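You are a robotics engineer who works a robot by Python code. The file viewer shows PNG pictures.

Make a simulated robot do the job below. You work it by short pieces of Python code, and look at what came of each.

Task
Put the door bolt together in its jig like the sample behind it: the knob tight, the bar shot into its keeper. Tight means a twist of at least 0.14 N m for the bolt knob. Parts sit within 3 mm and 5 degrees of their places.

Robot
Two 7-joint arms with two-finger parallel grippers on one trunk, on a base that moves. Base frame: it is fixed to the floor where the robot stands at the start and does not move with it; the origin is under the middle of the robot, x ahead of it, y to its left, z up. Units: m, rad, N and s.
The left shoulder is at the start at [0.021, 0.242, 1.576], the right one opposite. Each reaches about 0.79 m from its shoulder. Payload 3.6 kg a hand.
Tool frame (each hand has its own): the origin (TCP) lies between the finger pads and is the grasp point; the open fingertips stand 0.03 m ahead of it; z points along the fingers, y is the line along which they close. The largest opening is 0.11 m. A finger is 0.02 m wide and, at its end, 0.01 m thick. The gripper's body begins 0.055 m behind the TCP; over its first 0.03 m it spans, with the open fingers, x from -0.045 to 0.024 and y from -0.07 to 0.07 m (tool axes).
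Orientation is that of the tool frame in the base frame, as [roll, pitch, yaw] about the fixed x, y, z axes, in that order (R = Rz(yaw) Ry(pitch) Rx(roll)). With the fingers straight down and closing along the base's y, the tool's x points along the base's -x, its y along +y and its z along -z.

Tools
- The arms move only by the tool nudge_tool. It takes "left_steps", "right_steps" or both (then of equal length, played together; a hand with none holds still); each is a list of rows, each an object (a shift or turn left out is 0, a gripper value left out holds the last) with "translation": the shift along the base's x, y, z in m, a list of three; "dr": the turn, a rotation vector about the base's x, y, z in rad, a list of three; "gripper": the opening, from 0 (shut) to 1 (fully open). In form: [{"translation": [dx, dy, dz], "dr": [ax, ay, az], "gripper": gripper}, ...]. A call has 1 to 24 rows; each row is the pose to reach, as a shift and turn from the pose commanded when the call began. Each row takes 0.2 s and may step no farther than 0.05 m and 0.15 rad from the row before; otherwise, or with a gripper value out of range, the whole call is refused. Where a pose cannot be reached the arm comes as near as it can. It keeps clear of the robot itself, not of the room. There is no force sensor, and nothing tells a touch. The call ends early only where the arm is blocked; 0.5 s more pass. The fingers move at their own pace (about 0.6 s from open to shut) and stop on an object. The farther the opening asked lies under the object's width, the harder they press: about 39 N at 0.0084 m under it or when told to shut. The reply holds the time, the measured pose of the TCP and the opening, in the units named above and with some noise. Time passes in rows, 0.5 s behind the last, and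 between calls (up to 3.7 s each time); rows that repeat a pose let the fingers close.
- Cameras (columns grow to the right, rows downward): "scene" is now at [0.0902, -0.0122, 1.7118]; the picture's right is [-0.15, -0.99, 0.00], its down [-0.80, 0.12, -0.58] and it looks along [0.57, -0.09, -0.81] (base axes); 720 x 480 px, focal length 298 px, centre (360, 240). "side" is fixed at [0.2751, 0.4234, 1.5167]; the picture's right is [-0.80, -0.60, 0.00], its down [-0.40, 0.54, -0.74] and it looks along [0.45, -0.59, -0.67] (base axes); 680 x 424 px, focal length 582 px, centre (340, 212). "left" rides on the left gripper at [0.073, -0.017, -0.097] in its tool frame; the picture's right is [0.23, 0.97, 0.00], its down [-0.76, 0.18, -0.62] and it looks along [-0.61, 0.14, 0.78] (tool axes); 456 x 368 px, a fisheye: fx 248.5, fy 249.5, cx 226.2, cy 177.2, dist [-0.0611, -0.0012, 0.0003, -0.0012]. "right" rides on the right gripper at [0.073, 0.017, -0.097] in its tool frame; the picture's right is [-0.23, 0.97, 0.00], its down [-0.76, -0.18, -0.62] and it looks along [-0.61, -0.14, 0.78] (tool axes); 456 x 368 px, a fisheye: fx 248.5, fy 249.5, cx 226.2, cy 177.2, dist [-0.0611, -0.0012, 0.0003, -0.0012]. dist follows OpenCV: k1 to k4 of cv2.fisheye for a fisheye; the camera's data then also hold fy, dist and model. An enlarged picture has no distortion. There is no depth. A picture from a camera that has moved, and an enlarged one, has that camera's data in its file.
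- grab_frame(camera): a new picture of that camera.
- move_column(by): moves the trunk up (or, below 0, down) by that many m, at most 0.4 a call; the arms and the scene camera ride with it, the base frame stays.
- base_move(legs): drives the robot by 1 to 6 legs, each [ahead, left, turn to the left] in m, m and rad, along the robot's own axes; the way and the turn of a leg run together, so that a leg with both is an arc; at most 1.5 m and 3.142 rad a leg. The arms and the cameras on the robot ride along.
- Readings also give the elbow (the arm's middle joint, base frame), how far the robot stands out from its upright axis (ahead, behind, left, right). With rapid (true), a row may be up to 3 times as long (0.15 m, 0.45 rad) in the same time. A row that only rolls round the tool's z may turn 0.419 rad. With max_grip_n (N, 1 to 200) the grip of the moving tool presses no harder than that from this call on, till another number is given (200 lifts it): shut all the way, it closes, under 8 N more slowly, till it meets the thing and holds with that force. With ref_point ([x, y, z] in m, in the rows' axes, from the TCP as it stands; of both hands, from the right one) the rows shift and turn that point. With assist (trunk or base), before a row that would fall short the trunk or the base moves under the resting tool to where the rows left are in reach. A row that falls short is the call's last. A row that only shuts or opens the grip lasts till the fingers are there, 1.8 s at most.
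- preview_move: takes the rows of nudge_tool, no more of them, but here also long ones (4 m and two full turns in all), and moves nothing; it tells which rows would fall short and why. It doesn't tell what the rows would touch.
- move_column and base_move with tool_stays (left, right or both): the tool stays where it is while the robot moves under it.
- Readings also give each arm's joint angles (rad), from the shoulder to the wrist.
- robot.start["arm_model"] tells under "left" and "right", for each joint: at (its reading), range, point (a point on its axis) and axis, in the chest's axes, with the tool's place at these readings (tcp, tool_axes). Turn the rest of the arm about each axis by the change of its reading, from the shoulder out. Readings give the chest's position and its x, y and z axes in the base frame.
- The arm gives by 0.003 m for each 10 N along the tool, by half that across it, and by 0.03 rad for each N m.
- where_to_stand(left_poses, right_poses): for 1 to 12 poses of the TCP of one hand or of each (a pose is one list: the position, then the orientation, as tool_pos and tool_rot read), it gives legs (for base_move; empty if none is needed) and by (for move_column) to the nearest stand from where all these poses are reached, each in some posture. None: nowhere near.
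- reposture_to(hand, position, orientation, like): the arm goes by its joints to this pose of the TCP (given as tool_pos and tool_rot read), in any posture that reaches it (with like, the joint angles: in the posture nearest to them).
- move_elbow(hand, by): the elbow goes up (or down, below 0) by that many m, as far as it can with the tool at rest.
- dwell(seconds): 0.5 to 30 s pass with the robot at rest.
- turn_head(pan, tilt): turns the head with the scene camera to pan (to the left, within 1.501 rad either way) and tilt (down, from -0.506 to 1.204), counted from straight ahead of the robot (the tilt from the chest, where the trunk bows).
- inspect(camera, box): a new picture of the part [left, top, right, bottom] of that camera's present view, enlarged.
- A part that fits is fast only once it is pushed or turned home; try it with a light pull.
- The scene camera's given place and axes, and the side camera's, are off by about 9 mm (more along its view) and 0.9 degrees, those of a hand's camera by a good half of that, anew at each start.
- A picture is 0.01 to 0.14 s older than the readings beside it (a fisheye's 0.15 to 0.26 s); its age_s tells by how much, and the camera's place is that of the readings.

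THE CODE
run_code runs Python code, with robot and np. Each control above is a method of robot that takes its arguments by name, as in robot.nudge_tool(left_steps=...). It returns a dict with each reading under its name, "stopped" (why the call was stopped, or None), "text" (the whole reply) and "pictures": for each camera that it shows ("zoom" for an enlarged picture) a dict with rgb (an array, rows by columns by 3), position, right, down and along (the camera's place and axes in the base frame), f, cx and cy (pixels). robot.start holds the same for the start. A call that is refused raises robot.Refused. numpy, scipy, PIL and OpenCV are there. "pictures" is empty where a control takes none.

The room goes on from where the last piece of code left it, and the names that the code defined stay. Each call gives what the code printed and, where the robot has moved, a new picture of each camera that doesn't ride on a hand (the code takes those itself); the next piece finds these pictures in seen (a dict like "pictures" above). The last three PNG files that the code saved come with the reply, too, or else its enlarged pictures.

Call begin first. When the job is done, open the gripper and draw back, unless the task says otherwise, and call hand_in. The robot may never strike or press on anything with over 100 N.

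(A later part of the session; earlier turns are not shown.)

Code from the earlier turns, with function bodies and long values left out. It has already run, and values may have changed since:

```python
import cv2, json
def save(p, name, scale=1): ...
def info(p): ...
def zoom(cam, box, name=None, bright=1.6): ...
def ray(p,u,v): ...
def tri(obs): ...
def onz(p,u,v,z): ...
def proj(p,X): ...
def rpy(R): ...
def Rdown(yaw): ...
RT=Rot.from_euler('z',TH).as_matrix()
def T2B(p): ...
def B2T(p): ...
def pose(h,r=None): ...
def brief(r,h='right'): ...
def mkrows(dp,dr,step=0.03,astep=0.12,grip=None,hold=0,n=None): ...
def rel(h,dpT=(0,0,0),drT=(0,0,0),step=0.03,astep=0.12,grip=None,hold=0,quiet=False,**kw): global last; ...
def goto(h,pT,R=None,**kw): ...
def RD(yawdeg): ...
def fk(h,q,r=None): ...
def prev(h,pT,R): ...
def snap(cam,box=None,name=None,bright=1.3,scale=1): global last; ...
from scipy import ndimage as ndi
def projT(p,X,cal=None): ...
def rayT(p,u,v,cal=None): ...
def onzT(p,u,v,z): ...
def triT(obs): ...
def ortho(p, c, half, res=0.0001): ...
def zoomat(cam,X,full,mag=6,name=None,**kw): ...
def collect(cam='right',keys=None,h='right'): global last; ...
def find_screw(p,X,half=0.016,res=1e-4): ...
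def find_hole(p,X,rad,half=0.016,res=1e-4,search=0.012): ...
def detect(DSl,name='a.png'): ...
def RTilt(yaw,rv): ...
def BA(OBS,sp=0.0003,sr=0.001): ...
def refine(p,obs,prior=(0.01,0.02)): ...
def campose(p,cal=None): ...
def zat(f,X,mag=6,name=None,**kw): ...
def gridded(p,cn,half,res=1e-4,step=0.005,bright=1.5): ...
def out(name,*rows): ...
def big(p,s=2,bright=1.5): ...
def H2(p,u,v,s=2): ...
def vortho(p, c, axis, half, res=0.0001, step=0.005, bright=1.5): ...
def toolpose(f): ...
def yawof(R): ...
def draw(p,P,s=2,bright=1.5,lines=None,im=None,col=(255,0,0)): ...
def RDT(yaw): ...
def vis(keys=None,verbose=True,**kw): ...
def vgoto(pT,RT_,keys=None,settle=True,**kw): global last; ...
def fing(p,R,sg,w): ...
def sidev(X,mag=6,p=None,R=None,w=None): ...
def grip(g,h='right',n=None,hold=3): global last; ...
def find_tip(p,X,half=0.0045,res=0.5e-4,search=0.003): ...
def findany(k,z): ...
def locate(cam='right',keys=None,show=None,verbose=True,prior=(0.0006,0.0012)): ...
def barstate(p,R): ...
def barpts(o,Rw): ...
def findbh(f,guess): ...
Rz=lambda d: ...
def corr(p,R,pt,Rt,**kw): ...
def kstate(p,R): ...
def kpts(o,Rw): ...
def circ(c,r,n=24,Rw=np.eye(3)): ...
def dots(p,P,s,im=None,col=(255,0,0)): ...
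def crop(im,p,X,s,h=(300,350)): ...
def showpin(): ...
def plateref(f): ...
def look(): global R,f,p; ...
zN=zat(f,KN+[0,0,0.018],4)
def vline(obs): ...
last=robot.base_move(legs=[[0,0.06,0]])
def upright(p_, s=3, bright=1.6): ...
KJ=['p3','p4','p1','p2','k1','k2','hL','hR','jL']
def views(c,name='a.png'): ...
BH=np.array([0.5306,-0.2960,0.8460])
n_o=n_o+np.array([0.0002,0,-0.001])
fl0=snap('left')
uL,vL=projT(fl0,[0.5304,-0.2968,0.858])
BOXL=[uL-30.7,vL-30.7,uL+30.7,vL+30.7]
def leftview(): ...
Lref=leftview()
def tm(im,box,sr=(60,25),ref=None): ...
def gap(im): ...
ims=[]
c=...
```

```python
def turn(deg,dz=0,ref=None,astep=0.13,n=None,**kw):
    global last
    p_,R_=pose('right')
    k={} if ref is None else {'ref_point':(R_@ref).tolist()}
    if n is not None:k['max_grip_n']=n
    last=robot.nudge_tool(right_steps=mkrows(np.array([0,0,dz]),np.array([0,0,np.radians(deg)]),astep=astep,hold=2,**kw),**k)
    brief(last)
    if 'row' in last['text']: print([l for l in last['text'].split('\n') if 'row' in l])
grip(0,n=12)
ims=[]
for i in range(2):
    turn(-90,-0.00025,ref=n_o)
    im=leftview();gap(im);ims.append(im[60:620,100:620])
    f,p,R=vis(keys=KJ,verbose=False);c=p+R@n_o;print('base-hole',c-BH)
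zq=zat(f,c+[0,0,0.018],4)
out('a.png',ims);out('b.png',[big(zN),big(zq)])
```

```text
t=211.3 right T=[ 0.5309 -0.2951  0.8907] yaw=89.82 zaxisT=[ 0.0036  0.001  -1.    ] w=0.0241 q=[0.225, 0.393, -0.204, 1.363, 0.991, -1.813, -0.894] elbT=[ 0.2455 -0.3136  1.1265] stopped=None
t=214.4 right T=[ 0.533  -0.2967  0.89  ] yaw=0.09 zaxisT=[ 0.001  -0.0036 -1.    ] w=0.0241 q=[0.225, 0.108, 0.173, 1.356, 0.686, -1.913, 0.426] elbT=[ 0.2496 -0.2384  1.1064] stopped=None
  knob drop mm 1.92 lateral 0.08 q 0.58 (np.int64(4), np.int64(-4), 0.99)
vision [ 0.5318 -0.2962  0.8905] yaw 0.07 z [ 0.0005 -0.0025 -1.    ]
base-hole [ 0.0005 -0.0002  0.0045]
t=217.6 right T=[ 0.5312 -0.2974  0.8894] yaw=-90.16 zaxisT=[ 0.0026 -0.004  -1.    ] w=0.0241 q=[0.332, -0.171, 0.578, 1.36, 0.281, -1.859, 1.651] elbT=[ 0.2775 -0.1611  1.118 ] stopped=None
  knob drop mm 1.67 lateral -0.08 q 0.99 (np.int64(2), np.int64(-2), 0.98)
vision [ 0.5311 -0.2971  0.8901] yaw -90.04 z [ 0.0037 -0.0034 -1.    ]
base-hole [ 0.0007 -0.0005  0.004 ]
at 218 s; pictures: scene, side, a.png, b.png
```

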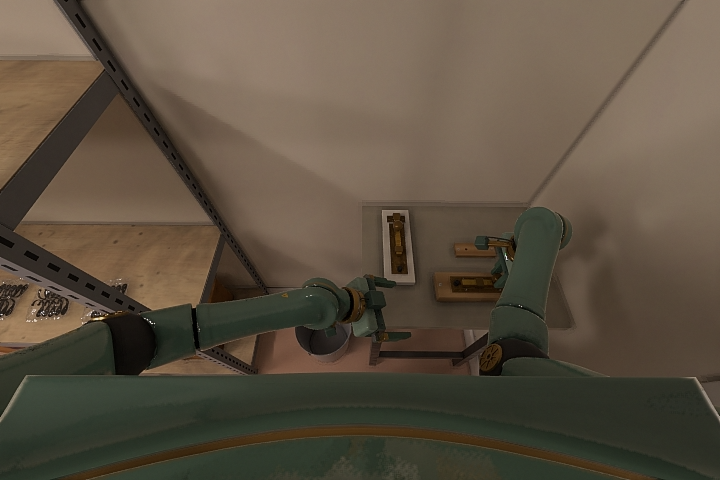

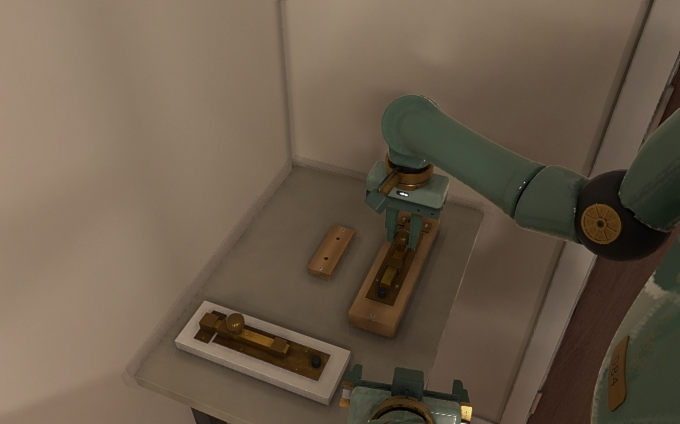

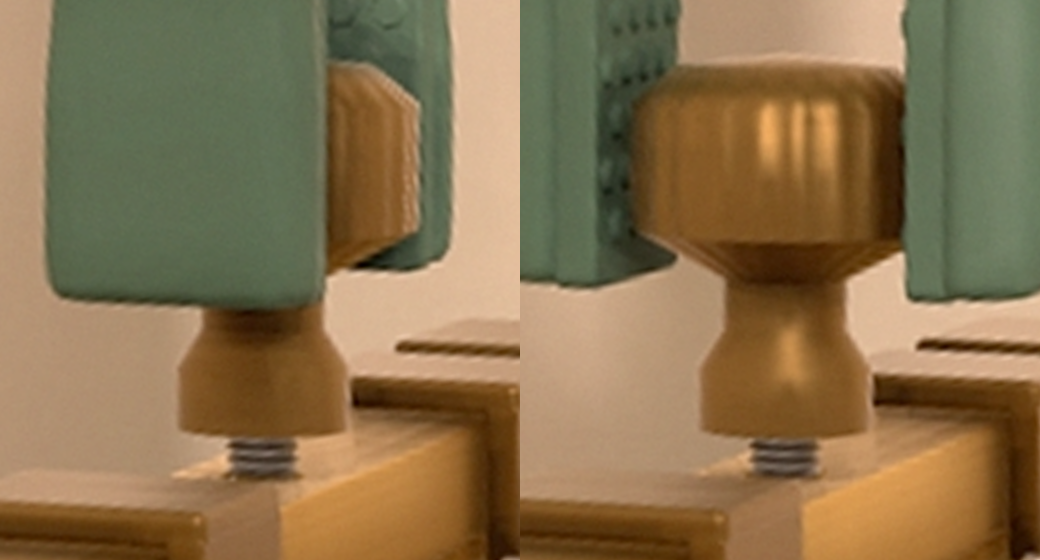

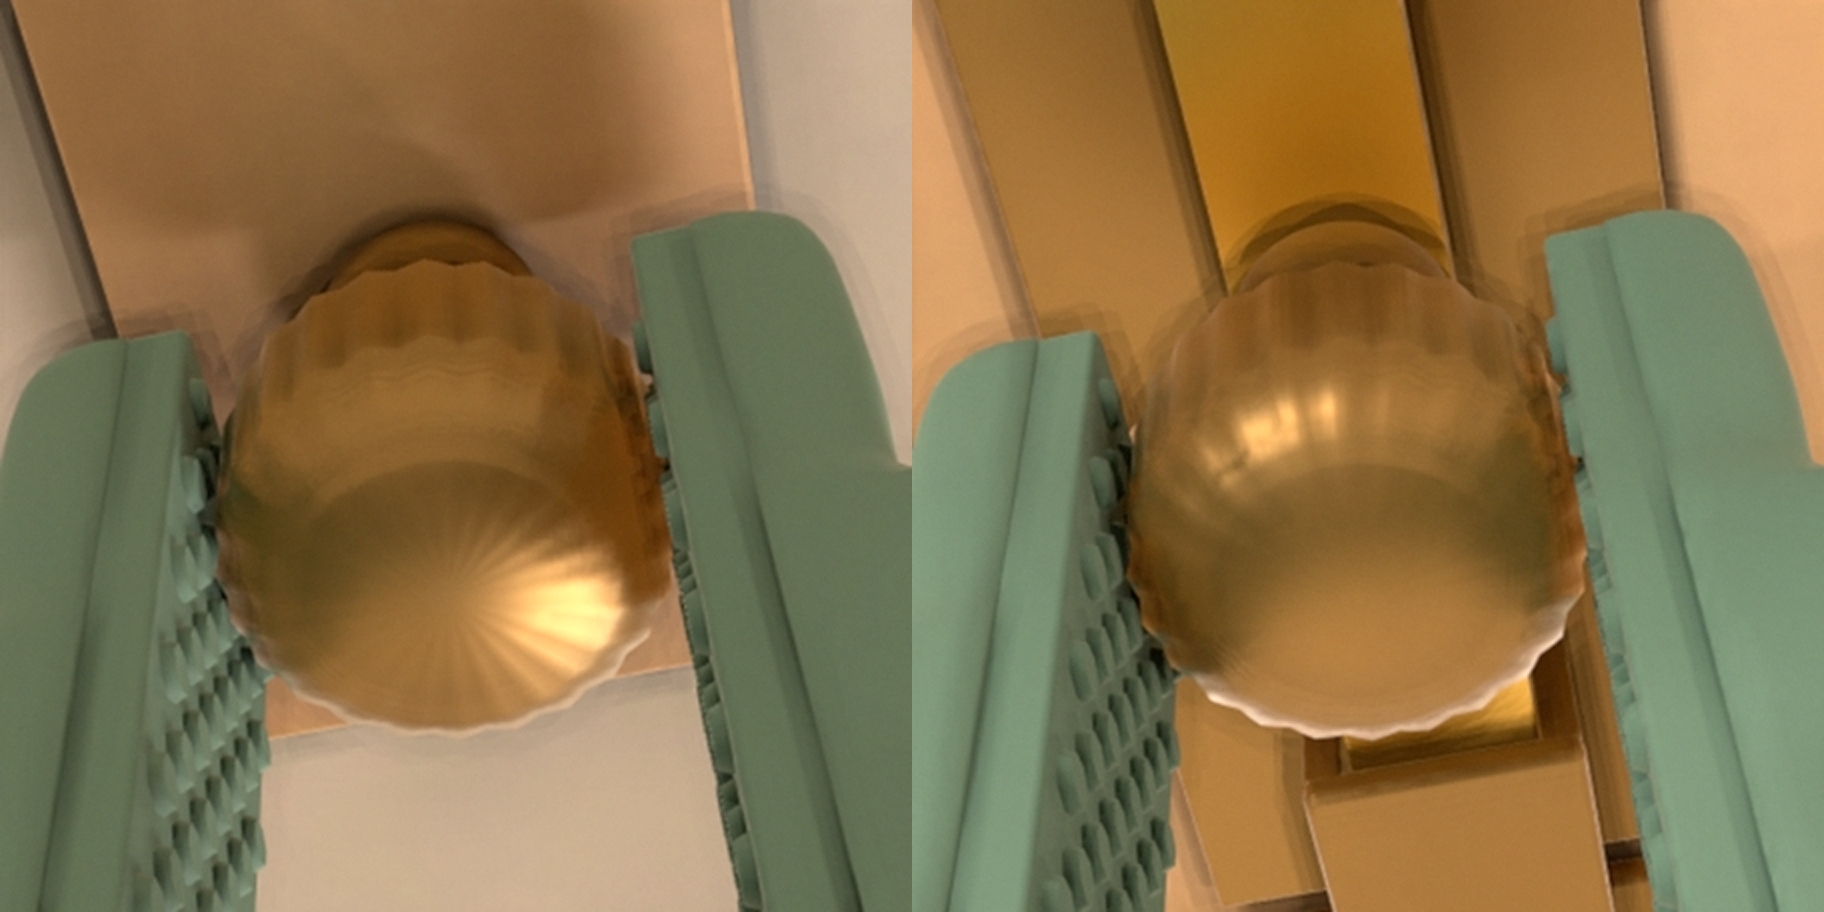

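```python
def axis_err(verbose=False):
    global f,p,R
    f,p,R=vis(keys=KJ,verbose=verbose);return p+R@[0,-0.0002,0.021]
def yawnow(): return yawof(RT.T@pose('right')[1])
AX=np.array([0.5308,-0.2962])
def back(to=120,frm=-120):
    grip(0.33)
    for k in range(2):
        turn((to-frm)/2,astep=0.145)
        assert B2T(last['right_elbow'])[1]>-0.40
def recentre(z):
    for i in range(2):
        a=axis_err();e=np.r_[a[:2]-AX,p[2]-z];print('  axis err',e)
        if abs(e[:2]).max()<0.0005 and abs(e[2])<0.0012: break
        rel('right',-0.8*e,hold=2,quiet=True)
def kview():
    f_=snap('right');p_,R_=toolpose(f_);return zat(f_,p_+R_@[0,0,0.022],4)
turn(-30,-0.0001,ref=n_o)
rel('right',[0,0,0.0015],hold=1)
back()
im=leftview();g=gap(im);ims=[im[60:620,100:620]]
recentre(0.8897)
grip(0,n=10);k0=kview()
turn(-120,-0.00033);turn(-120,-0.00033)
k1=kview();im=leftview();g=gap(im);ims.append(im[60:620,100:620])
a=axis_err();print(a[:2]-AX)
out('a.png',ims);out('b.png',[big(k0),big(k1)])
```

```text
t=219.0 right T=[ 0.531  -0.2973  0.8893] yaw=-120.30 zaxisT=[ 0.0019 -0.0058 -1.    ] w=0.0241 q=[0.325, -0.164, 0.564, 1.36, 0.293, -1.859, 2.187] elbT=[ 0.2755 -0.1644  1.1185] stopped=None
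t=219.5 right T=[ 0.5307 -0.2973  0.8894] yaw=-120.30 zaxisT=[ 0.003 -0.004 -1.   ] w=0.0241 q=[0.323, -0.166, 0.565, 1.363, 0.293, -1.861, 2.187] elbT=[ 0.2761 -0.1665  1.1162] stopped=None
t=220.5 right T=[ 0.5308 -0.2975  0.8892] yaw=-120.30 zaxisT=[-0.0056 -0.0025 -1.    ] w=0.036 q=[0.328, -0.164, 0.567, 1.356, 0.29, -1.866, 2.19] elbT=[ 0.2763 -0.1631  1.1185] stopped=None
t=224.4 right T=[ 0.5293 -0.2964  0.8895] yaw=-0.08 zaxisT=[ 0.004  -0.0026 -1.    ] w=0.036 q=[0.204, 0.218, 0.031, 1.368, 0.812, -1.892, 0.536] elbT=[ 0.2442 -0.2696  1.1111] stopped=None
t=227.9 right T=[ 0.5301 -0.2974  0.8889] yaw=119.84 zaxisT=[-0.0058 -0.001  -1.    ] w=0.036 q=[0.281, 0.538, -0.431, 1.356, 1.121, -1.709, -1.321] elbT=[ 0.2546 -0.3499  1.1487] stopped=None
  knob drop mm 1.75 lateral 0.58 q 0.97 (np.int64(0), np.int64(0), 1.0)
vision [ 0.5295 -0.2975  0.8889] yaw 119.73 z [-0.0053 -0.0011 -1.    ]
  axis err [-0.0012 -0.0012 -0.0008]
vision [ 0.531  -0.2962  0.8897] yaw 119.58 z [-0.0055 -0.0015 -1.    ]
  axis err [ 0.0002  0.0001 -0.    ]
t=230.4 right T=[ 0.5303 -0.2966  0.8894] yaw=119.78 zaxisT=[-0.0037  0.0013 -1.    ] w=0.0241 q=[0.283, 0.536, -0.431, 1.36, 1.121, -1.71, -1.316] elbT=[ 0.2536 -0.3493  1.1473] stopped=None
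t=234.3 right T=[ 0.5315 -0.2958  0.8905] yaw=-0.20 zaxisT=[ 0.005  -0.0026 -1.    ] w=0.0241 q=[0.209, 0.243, -0.003, 1.36, 0.838, -1.88, 0.559] elbT=[ 0.2443 -0.2774  1.1136] stopped=None
t=238.2 right T=[ 0.5313 -0.2957  0.8901] yaw=-120.41 zaxisT=[-0.0061 -0.0034 -1.    ] w=0.0241 q=[0.325, -0.154, 0.55, 1.353, 0.309, -1.873, 2.206] elbT=[ 0.2743 -0.1694  1.1168] stopped=None
  knob drop mm 2.75 lateral 0.25 q 0.91 (np.int64(1), np.int64(-2), 0.98)
vision [ 0.531  -0.2968  0.8896] yaw -120.15 z [-0.0048 -0.0027 -1.    ]
[-0.0001 -0.0005]
at 238 s; pictures: scene, side, a.png, b.png
```

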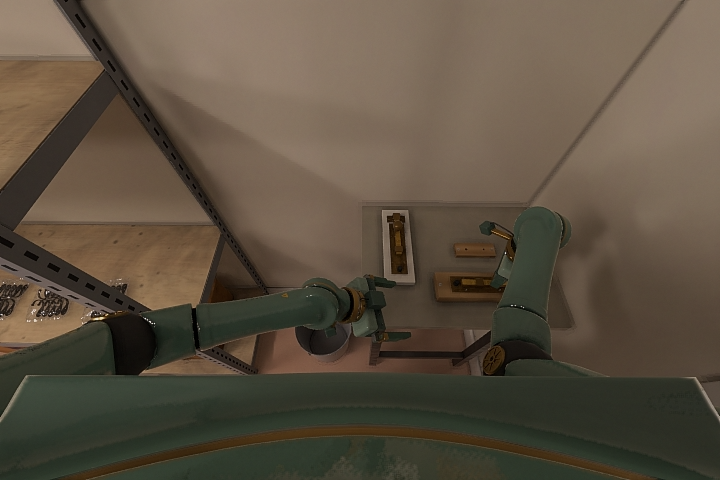

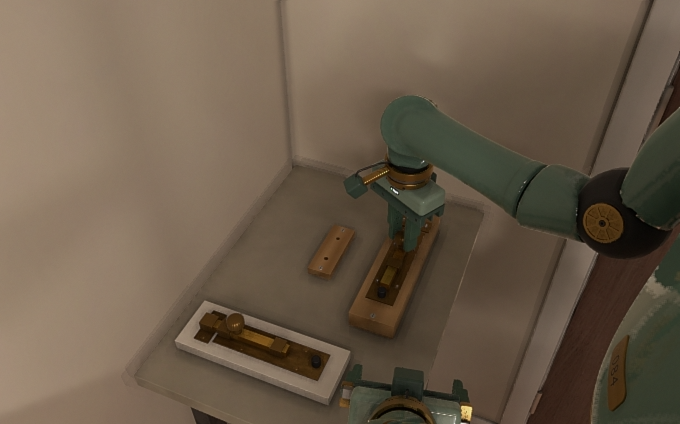

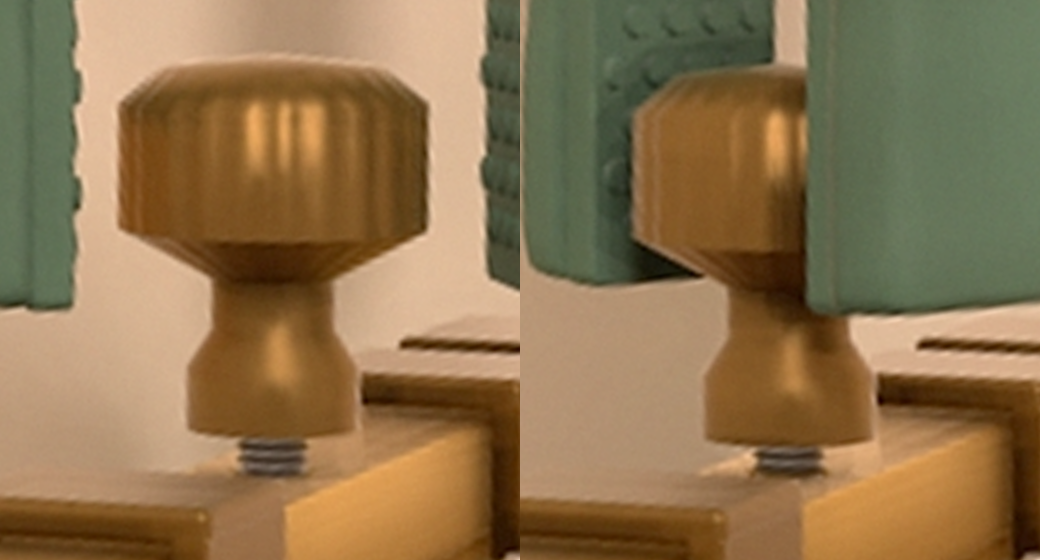

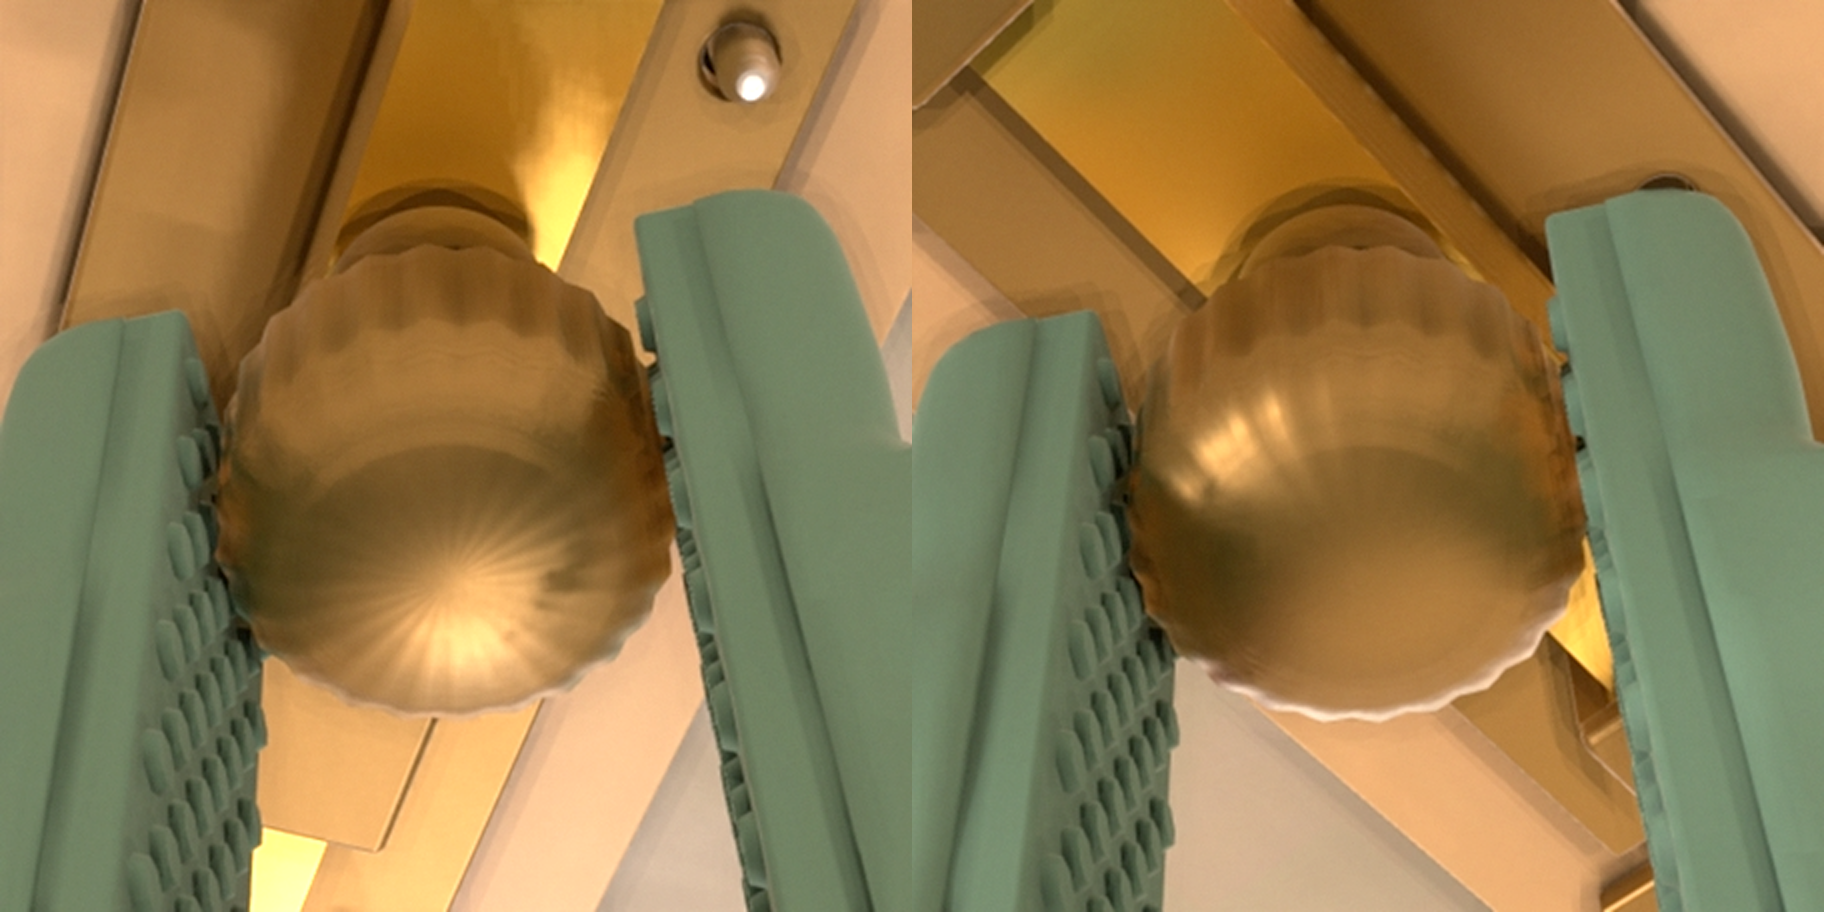

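```python
import io,contextlib
def stroke(z,n=10,degs=(-120,-120),pre=0.0008):
    with contextlib.redirect_stdout(io.StringIO()) as so:
        back()
    im=leftview();g=gap(im)
    recentre(z)
    with contextlib.redirect_stdout(io.StringIO()) as so2:
        grip(0,n=n);rel('right',[0,0,-pre])
        for d in degs: turn(d,d/360*0.001)
    txt=so.getvalue()+so2.getvalue()
    for l in txt.split('\n'):
        if l and ('stopped=None' not in l): print('??',l)
    brief(last)
    return im
ims=[]
for z in (0.8890,0.8883,0.8877):
    im=stroke(z);ims.append(im[60:620,100:620])
im=leftview();g=gap(im);ims.append(im[60:620,100:620])
out('a.png',ims[:2],ims[2:])
```

```text
knob drop mm 2.42 lateral 0.42 q 0.98 (np.int64(0), np.int64(0), 0.99)
vision [ 0.5319 -0.2967  0.8894] yaw 119.70 z [-0.0029  0.0003 -1.    ]
  axis err [ 0.0012 -0.0004  0.0004]
vision [ 0.5306 -0.296   0.8888] yaw 119.62 z [-0.0048 -0.0005 -1.    ]
  axis err [-0.0001  0.0003 -0.0002]
t=257.2 right T=[ 0.5298 -0.2953  0.8876] yaw=-120.24 zaxisT=[ 0.0012 -0.003  -1.    ] w=0.0241 q=[0.319, -0.157, 0.548, 1.354, 0.304, -1.859, 2.199] elbT=[ 0.2747 -0.165   1.1167] stopped=None
  knob drop mm 3.17 lateral 0.67 q 0.98 (np.int64(0), np.int64(1), 0.97)
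vision [ 0.5308 -0.2958  0.8872] yaw 119.80 z [-0.0015  0.003  -1.    ]
  axis err [ 0.0001  0.0005 -0.0011]
vision [ 0.5298 -0.2959  0.8879] yaw 119.63 z [-0.0019  0.002  -1.    ]
  axis err [-0.0008  0.0005 -0.0004]
t=276.3 right T=[ 0.5302 -0.2972  0.8872] yaw=-120.24 zaxisT=[-0.0045 -0.0066 -1.    ] w=0.0241 q=[0.318, -0.145, 0.534, 1.349, 0.318, -1.866, 2.215] elbT=[ 0.2725 -0.1699  1.1186] stopped=None
  knob drop mm 3.67 lateral 1.33 q 0.98 (np.int64(0), np.int64(0), 0.98)
vision [ 0.5305 -0.2959  0.8867] yaw 119.85 z [-0.0061  0.0059 -1.    ]
  axis err [-0.0003  0.0005 -0.001 ]
vision [ 0.5307 -0.2971  0.8874] yaw 119.75 z [-0.0053  0.0066 -1.    ]
  axis err [-0.0001 -0.0007 -0.0003]
t=296.0 right T=[ 0.5303 -0.2958  0.8868] yaw=-120.41 zaxisT=[-0.003 -0.004 -1.   ] w=0.0238 q=[0.309, -0.127, 0.508, 1.346, 0.344, -1.873, 2.241] elbT=[ 0.2727 -0.1751  1.1169] stopped=None
  knob drop mm 4.92 lateral 0.00 q 0.9 (np.int64(1), np.int64(0), 0.99)
at 296 s; pictures: scene, side, a.png
```

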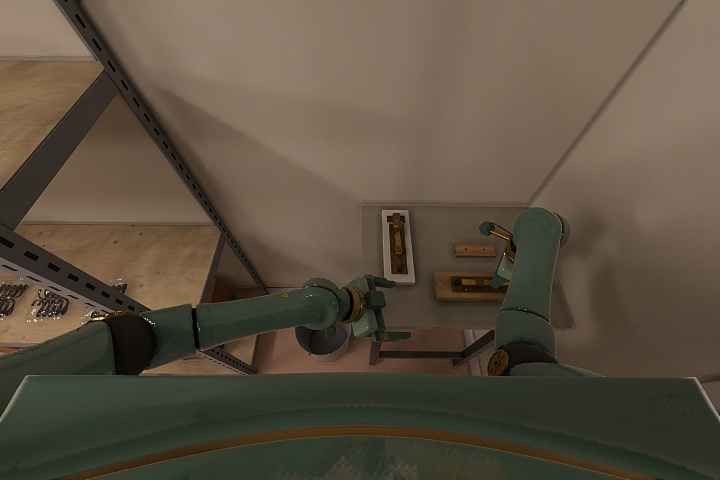

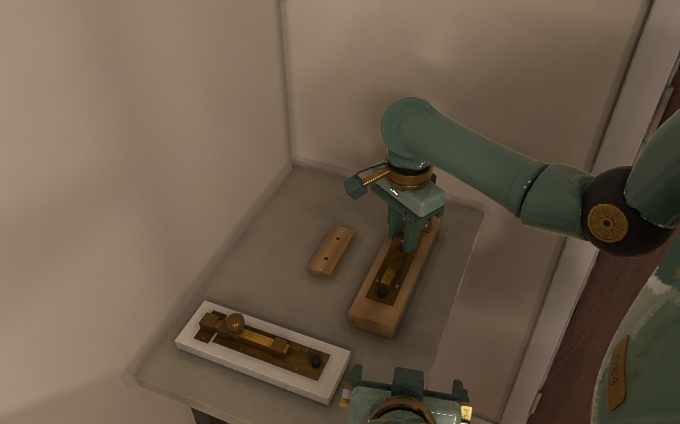

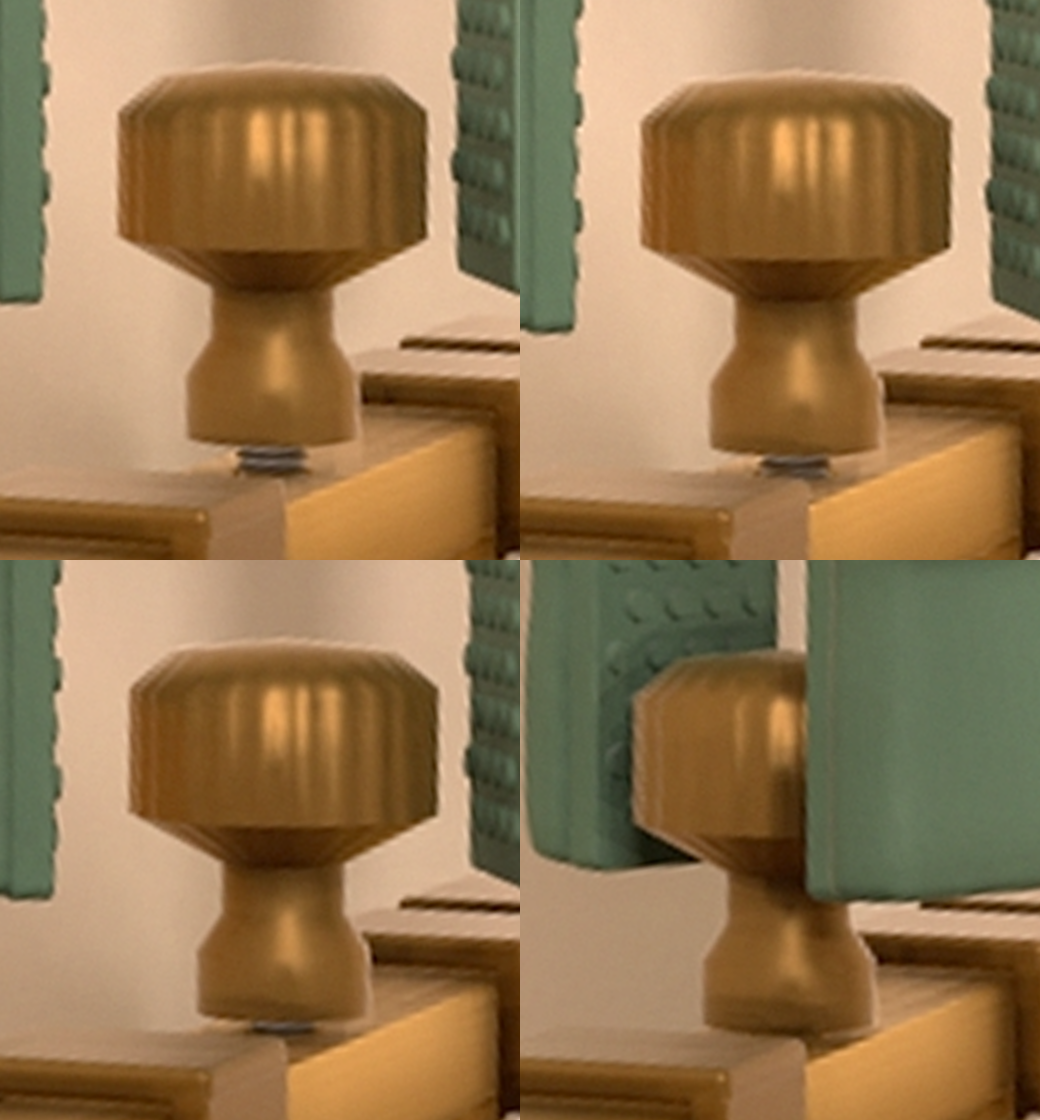

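```python
def unwrap(z,cx=0.0,cy=-0.0002,z0=0.014,z1=0.027,r=0.0124):
    p_,R_=toolpose(z);A=np.radians(np.arange(-65,65,0.25));Z=np.arange(z0,z1,0.0001)
    aa,zz=np.meshgrid(A,Z);X=np.stack([cx+r*np.cos(aa),cy+r*np.sin(aa),zz],-1).reshape(-1,3)@R_.T+p_
    uv=projT(z,X).reshape(aa.shape+(2,)).astype(np.float32)
    return cv2.remap(np.ascontiguousarray(z['rgb']),uv[...,0],uv[...,1],cv2.INTER_CUBIC)
def enh(u):
    g=np.log(u.astype(float).mean(2)+5);g=g-ndi.gaussian_filter(g,(3,30));return np.repeat(np.clip(128+g*900,0,255).astype(np.uint8)[...,None],3,2)
with contextlib.redirect_stdout(io.StringIO()): back()
im=leftview();g=gap(im);imA=im
recentre(0.8869)
grip(0,n=10);rel('right',[0,0,-0.0008])
KV=[];cmd=120.
def step(d,quiet=True):
    global cmd
    with contextlib.redirect_stdout(io.StringIO()): turn(d,d/360*0.001*STEPDZ,astep=0.06)
    cmd+=d;k=kview();KV.append((cmd,k,yawnow(),yawof(toolpose(k)[1]),last['right_joint angles'],last['right_gripper_width']));return k
STEPDZ=1
KV.append((cmd,kview(),yawnow(),0,last['right_joint angles'],last['right_gripper_width']))
for i in range(6): step(-20)
def sheet(KVs,name='a.png'):
    rows=[]
    for c_,k,y,y2,q,w_ in KVs:
        u=unwrap(k);a=np.hstack([np.clip(u*1.7,0,255).astype(np.uint8),enh(u)]).copy();cv2.putText(a,f'{c_:.0f} lag {y-c_:.2f}',(3,14),0,0.5,(255,255,255),1);rows.append(a)
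    out(name,*rows)
sheet(KV);im=leftview();gap(im);out('b.png',[imA[60:620,100:620],im[60:620,100:620]])
```

```text
knob drop mm 4.50 lateral 0.08 q 0.97 (np.int64(0), np.int64(0), 0.99)
vision [ 0.5304 -0.2968  0.8871] yaw 119.69 z [-0.0046  0.0034 -1.    ]
  axis err [-0.0003 -0.0005  0.0002]
t=305.6 right T=[ 0.531  -0.2977  0.8873] yaw=119.67 zaxisT=[-0.0047  0.0031 -1.    ] w=0.0241 q=[0.293, 0.552, -0.461, 1.347, 1.134, -1.686, -1.319] elbT=[ 0.2583 -0.3541  1.1507] stopped=None
t=306.1 right T=[ 0.5308 -0.2978  0.8873] yaw=119.78 zaxisT=[-0.0047  0.0031 -1.    ] w=0.0241 q=[0.295, 0.55, -0.463, 1.344, 1.134, -1.684, -1.323] elbT=[ 0.2561 -0.3517  1.1522] stopped=None
  knob drop mm 5.25 lateral 0.00 q 0.56 (np.int64(2), np.int64(-1), 0.99)
at 316 s; pictures: scene, side, a.png, b.png
```

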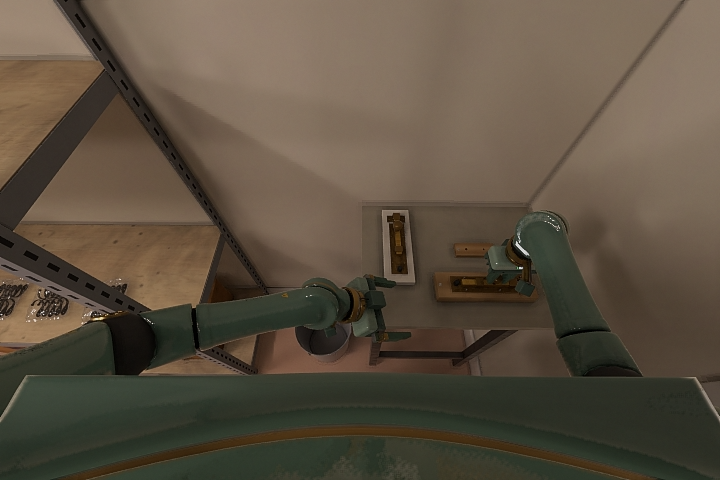

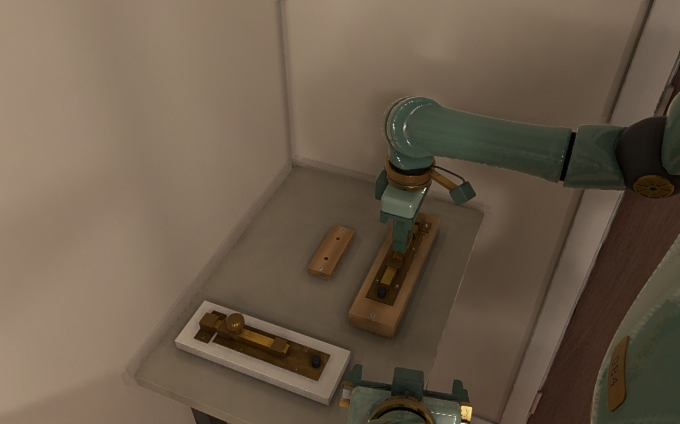

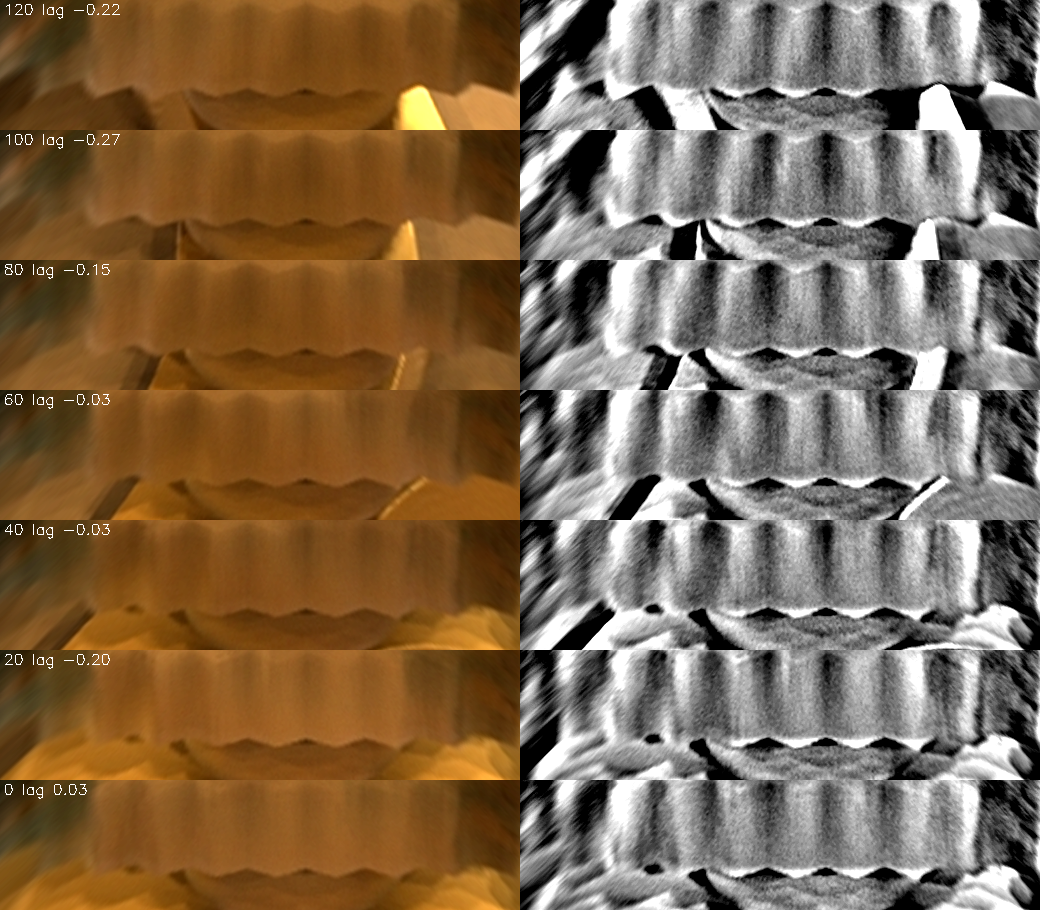

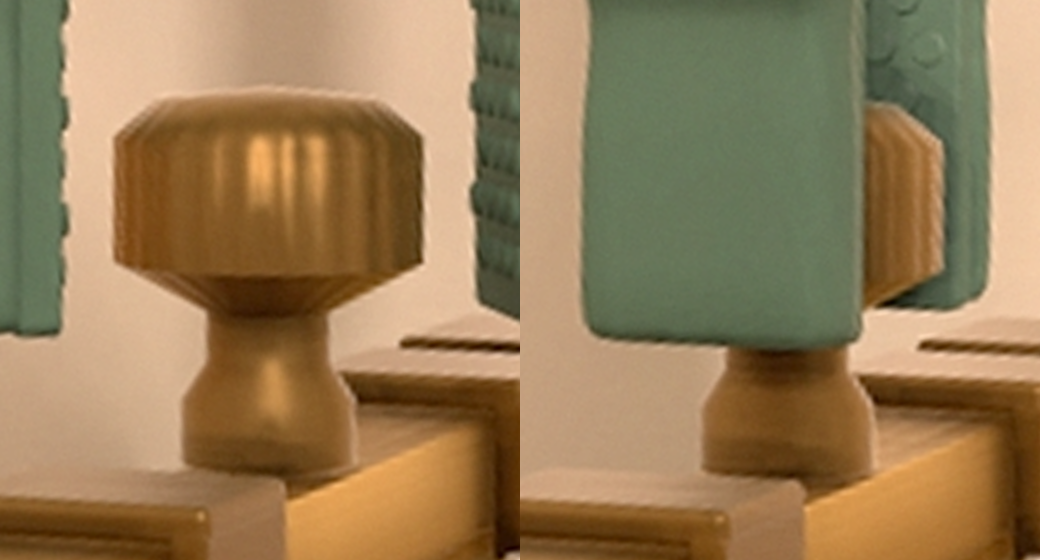

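```python
def phase(k):
    u=unwrap(k);g=np.log(u.astype(float).mean(2)+5)[20:72].mean(0);g=g-ndi.uniform_filter1d(g,60)
    x=np.arange(len(g));w=np.exp(-((x-300)/110.)**4);a=(g*w*np.exp(-2j*np.pi*x/60)).sum()/w.sum()
    return -np.angle(a)/(2*np.pi)*15,abs(a)
wrap=lambda d:(d+7.5)%15-7.5
for c_,k,*_ in KV: print(c_,np.round(phase(k),3))
ph0=phase(KV[-1][1])[0];n0=len(KV)
while cmd>-119:
    k=step(-10);ph,a=phase(k);print(cmd,'phase %.2f amp %.3f lag %.2f %.2f'%(wrap(ph-ph0),a,KV[-1][2]-cmd,KV[-1][3]-cmd),KV[-1][5])
    if abs(wrap(ph-ph0))>2.5: break
sheet(KV[-6:]);im=leftview();gap(im);out('b.png',[im[60:620,100:620]])
```

```text
120.0 [-6.269  0.029]
100.0 [-6.131  0.028]
80.0 [-6.041  0.029]
60.0 [-5.752  0.029]
40.0 [-5.887  0.029]
20.0 [-5.328  0.029]
0.0 [-5.274  0.025]
-10.0 phase -0.13 amp 0.024 lag 0.18 0.10 0.0241
-20.0 phase -0.57 amp 0.024 lag -0.09 -0.09 0.0241
-30.0 phase -1.08 amp 0.023 lag 0.00 -0.02 0.0241
-40.0 phase -1.41 amp 0.026 lag 0.15 -0.00 0.0241
-50.0 phase -1.62 amp 0.025 lag -0.23 -0.17 0.0241
-60.0 phase -1.59 amp 0.023 lag 0.03 -0.08 0.0241
-70.0 phase -1.22 amp 0.027 lag -0.05 0.05 0.0241
-80.0 phase -1.48 amp 0.026 lag 0.04 0.00 0.0241
-90.0 phase -1.33 amp 0.023 lag -0.10 -0.10 0.0241
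-100.0 phase -1.00 amp 0.024 lag 0.04 0.12 0.0241
-110.0 phase -0.80 amp 0.025 lag -0.21 -0.17 0.0241
-120.0 phase -0.54 amp 0.026 lag -0.18 -0.23 0.0241
  knob drop mm 5.50 lateral 0.50 q 0.8 (np.int64(1), np.int64(0), 0.99)
at 330 s; pictures: scene, side, a.png, b.png
```

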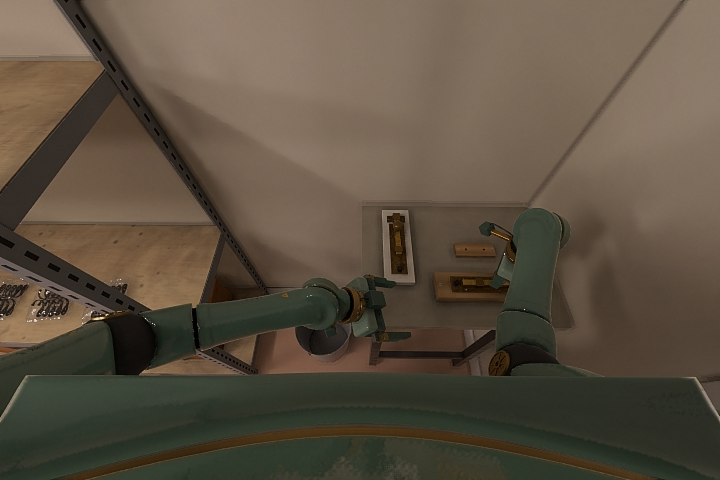

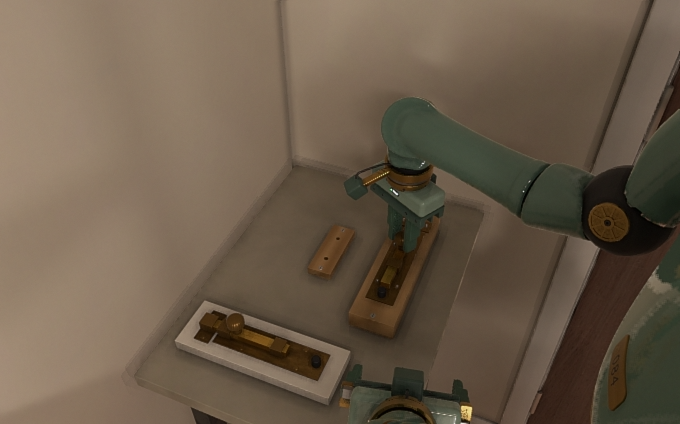

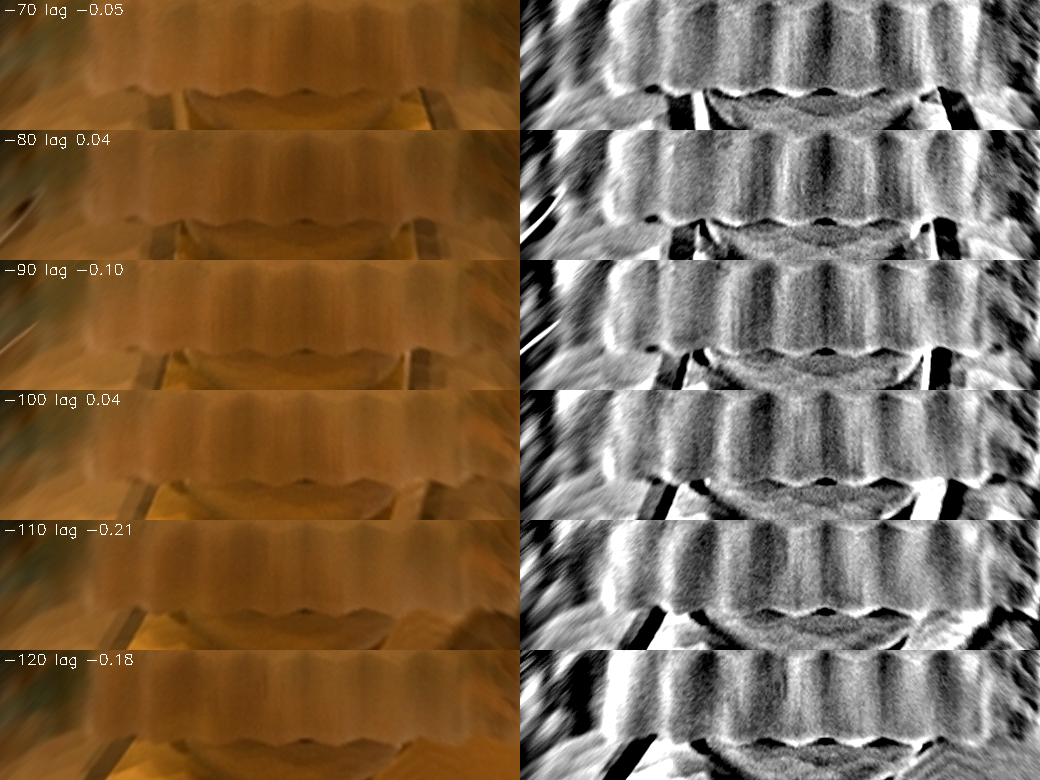

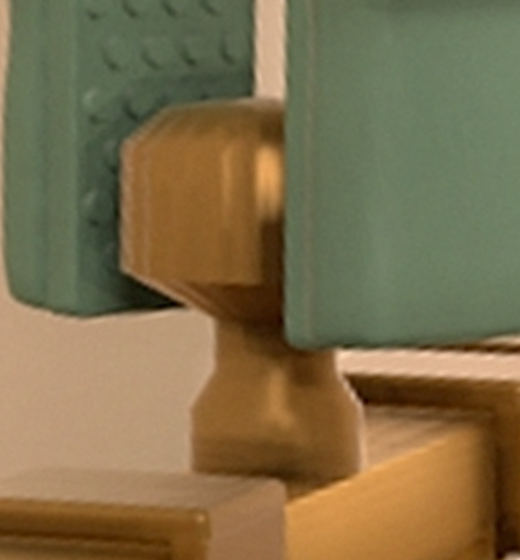

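```python
with contextlib.redirect_stdout(io.StringIO()): back()
im=leftview();g=gap(im);imA=im
recentre(0.8863)
grip(0,n=10);rel('right',[0,0,-0.0006])
KV1=KV;KV=[];cmd=120.;STEPDZ=0.7
KV.append((cmd,kview(),yawnow(),0,last['right_joint angles'],last['right_gripper_width']))
ph0=phase(KV[-1][1])[0]
while cmd>-119:
    k=step(-10);ph,a=phase(k);print(cmd,'phase %.2f amp %.3f lag %.2f %.2f'%(wrap(ph-ph0),a,KV[-1][2]-cmd,KV[-1][3]-cmd),KV[-1][5])
    if abs(wrap(ph-ph0))>2.5: break
sheet(KV[-6:]);im=leftview();gap(im);out('b.png',[imA[60:620,100:620],im[60:620,100:620]])
```

```text
knob drop mm 4.83 lateral 0.75 q 0.95 (np.int64(0), np.int64(0), 0.99)
vision [ 0.5307 -0.2961  0.8859] yaw 119.71 z [-0.0007 -0.     -1.    ]
  axis err [ 0.0001  0.0002 -0.0004]
t=339.3 right T=[ 0.5293 -0.2969  0.8861] yaw=119.67 zaxisT=[-0.0032  0.0005 -1.    ] w=0.0241 q=[0.298, 0.557, -0.482, 1.342, 1.131, -1.67, -1.311] elbT=[ 0.2562 -0.3552  1.1508] stopped=None
t=339.6 right T=[ 0.5293 -0.2969  0.8861] yaw=119.67 zaxisT=[-0.0032  0.0005 -1.    ] w=0.0241 q=[0.298, 0.557, -0.482, 1.342, 1.131, -1.67, -1.312] elbT=[ 0.2562 -0.3552  1.1508] stopped=None
110.0 phase 0.02 amp 0.038 lag -0.13 -0.07 0.0241
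100.0 phase -4.71 amp 0.033 lag 0.07 0.06 0.0239
  knob drop mm 5.08 lateral 0.75 q 0.95 (np.int64(1), np.int64(-1), 0.96)
at 342 s; pictures: scene, side, a.png, b.png
```

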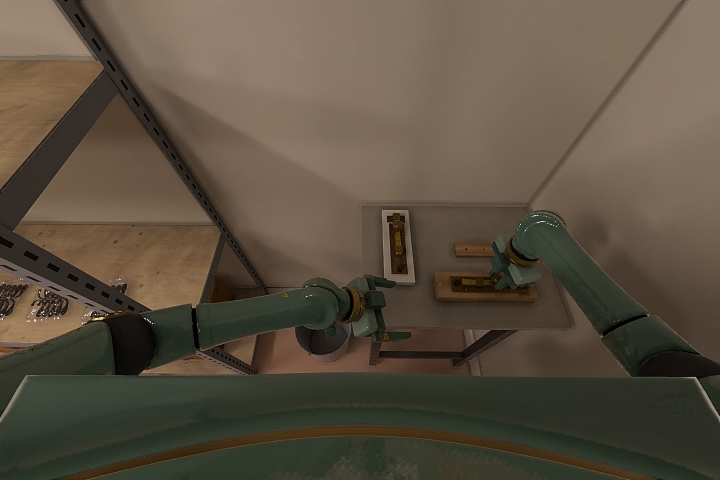

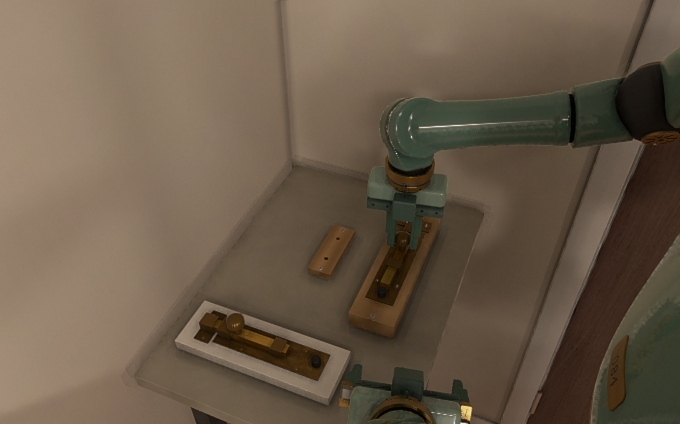

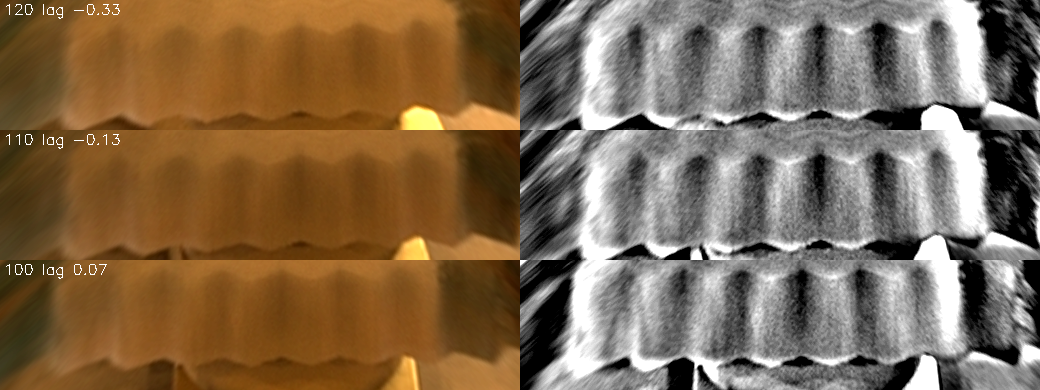

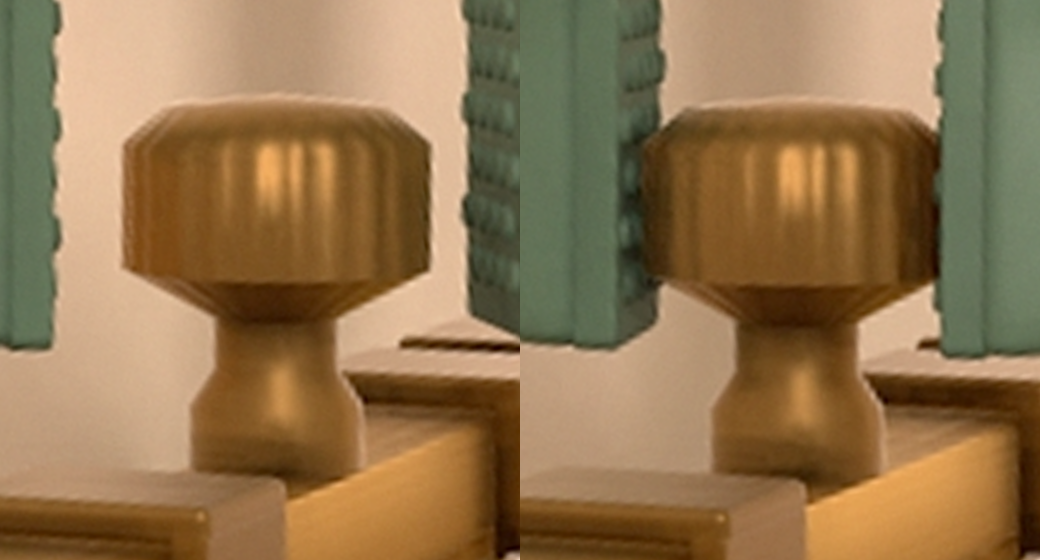

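```python
STEPDZ=0
def knobpos(k):
    # knob's rim height in the unwrapped view (a sign of how far it is off the tool's axis)
    u=unwrap(k);g=ndi.gaussian_filter(u.astype(float).mean(2)[:,230:330].mean(1),1);return 60+np.gradient(g)[60:128].argmin()
def run(nsteps,d=-4):
    global phl
    for i in range(nsteps):
        k=step(d);ph,a=phase(k);slip=wrap(ph-phl);phl=ph
        q=last['right_joint angles'];Rq=RT.T@fk('right',q)[1]
        print(cmd,'slip %.2f knob turned %.2f  lag %.2f %.2f  joints-tool %.2f'%(slip,-d+slip,KV[-1][2]-cmd,KV[-1][3]-cmd,0.5*(KV[-1][2]+KV[-1][3])-yawof(Rq)),KV[-1][5],knobpos(k))
phl=phase(KV[-1][1])[0]
print('free run, last stroke:',[(c_,round(0.5*(y+y2)-c_,2),round(0.5*(y+y2)-yawof(RT.T@fk('right',q)[1]),2)) for c_,k,y,y2,q,w_ in KV1[1:7]])
run(4)
grip(0,n=16)
run(5)
sheet(KV[-7:]);im=leftview();gap(im);out('b.png',[im[60:620,100:620]])
```

```text
free run, last stroke: [(100.0, np.float64(-0.25), np.float64(-0.08)), (80.0, np.float64(-0.09), np.float64(-0.03)), (60.0, np.float64(-0.05), np.float64(-0.06)), (40.0, np.float64(-0.07), np.float64(0.1)), (20.0, np.float64(-0.17), np.float64(-0.12)), (0.0, np.float64(-0.04), np.float64(-0.12))]
96.0 slip -1.55 knob turned 2.45  lag -0.05 -0.04  joints-tool 0.03 0.0239 93
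92.0 slip -2.46 knob turned 1.54  lag 0.11 0.10  joints-tool 0.08 0.0239 88
88.0 slip -2.45 knob turned 1.55  lag 0.21 0.18  joints-tool -0.04 0.0239 96
84.0 slip -2.48 knob turned 1.52  lag 0.09 0.01  joints-tool -0.07 0.024 96
t=346.1 right T=[ 0.5297 -0.296   0.8854] yaw=83.91 zaxisT=[-0.0026  0.0003 -1.    ] w=0.0237 q=[0.262, 0.487, -0.361, 1.344, 1.072, -1.73, -0.731] elbT=[ 0.2499 -0.3365  1.1377] stopped=None
80.0 slip -0.34 knob turned 3.66  lag 0.48 0.39  joints-tool 0.05 0.0237 96
76.0 slip -2.93 knob turned 1.07  lag 0.24 0.24  joints-tool -0.02 0.0237 91
72.0 slip -4.46 knob turned -0.46  lag 0.05 0.07  joints-tool -0.05 0.0237 97
68.0 slip -4.52 knob turned -0.52  lag -0.07 -0.07  joints-tool -0.07 0.0236 104
64.0 slip -2.87 knob turned 1.13  lag -0.02 0.02  joints-tool -0.02 0.0236 89
  knob drop mm 5.83 lateral 0.58 q 0.66 (np.int64(1), np.int64(-1), 0.96)
at 351 s; pictures: scene, side, a.png, b.png
```

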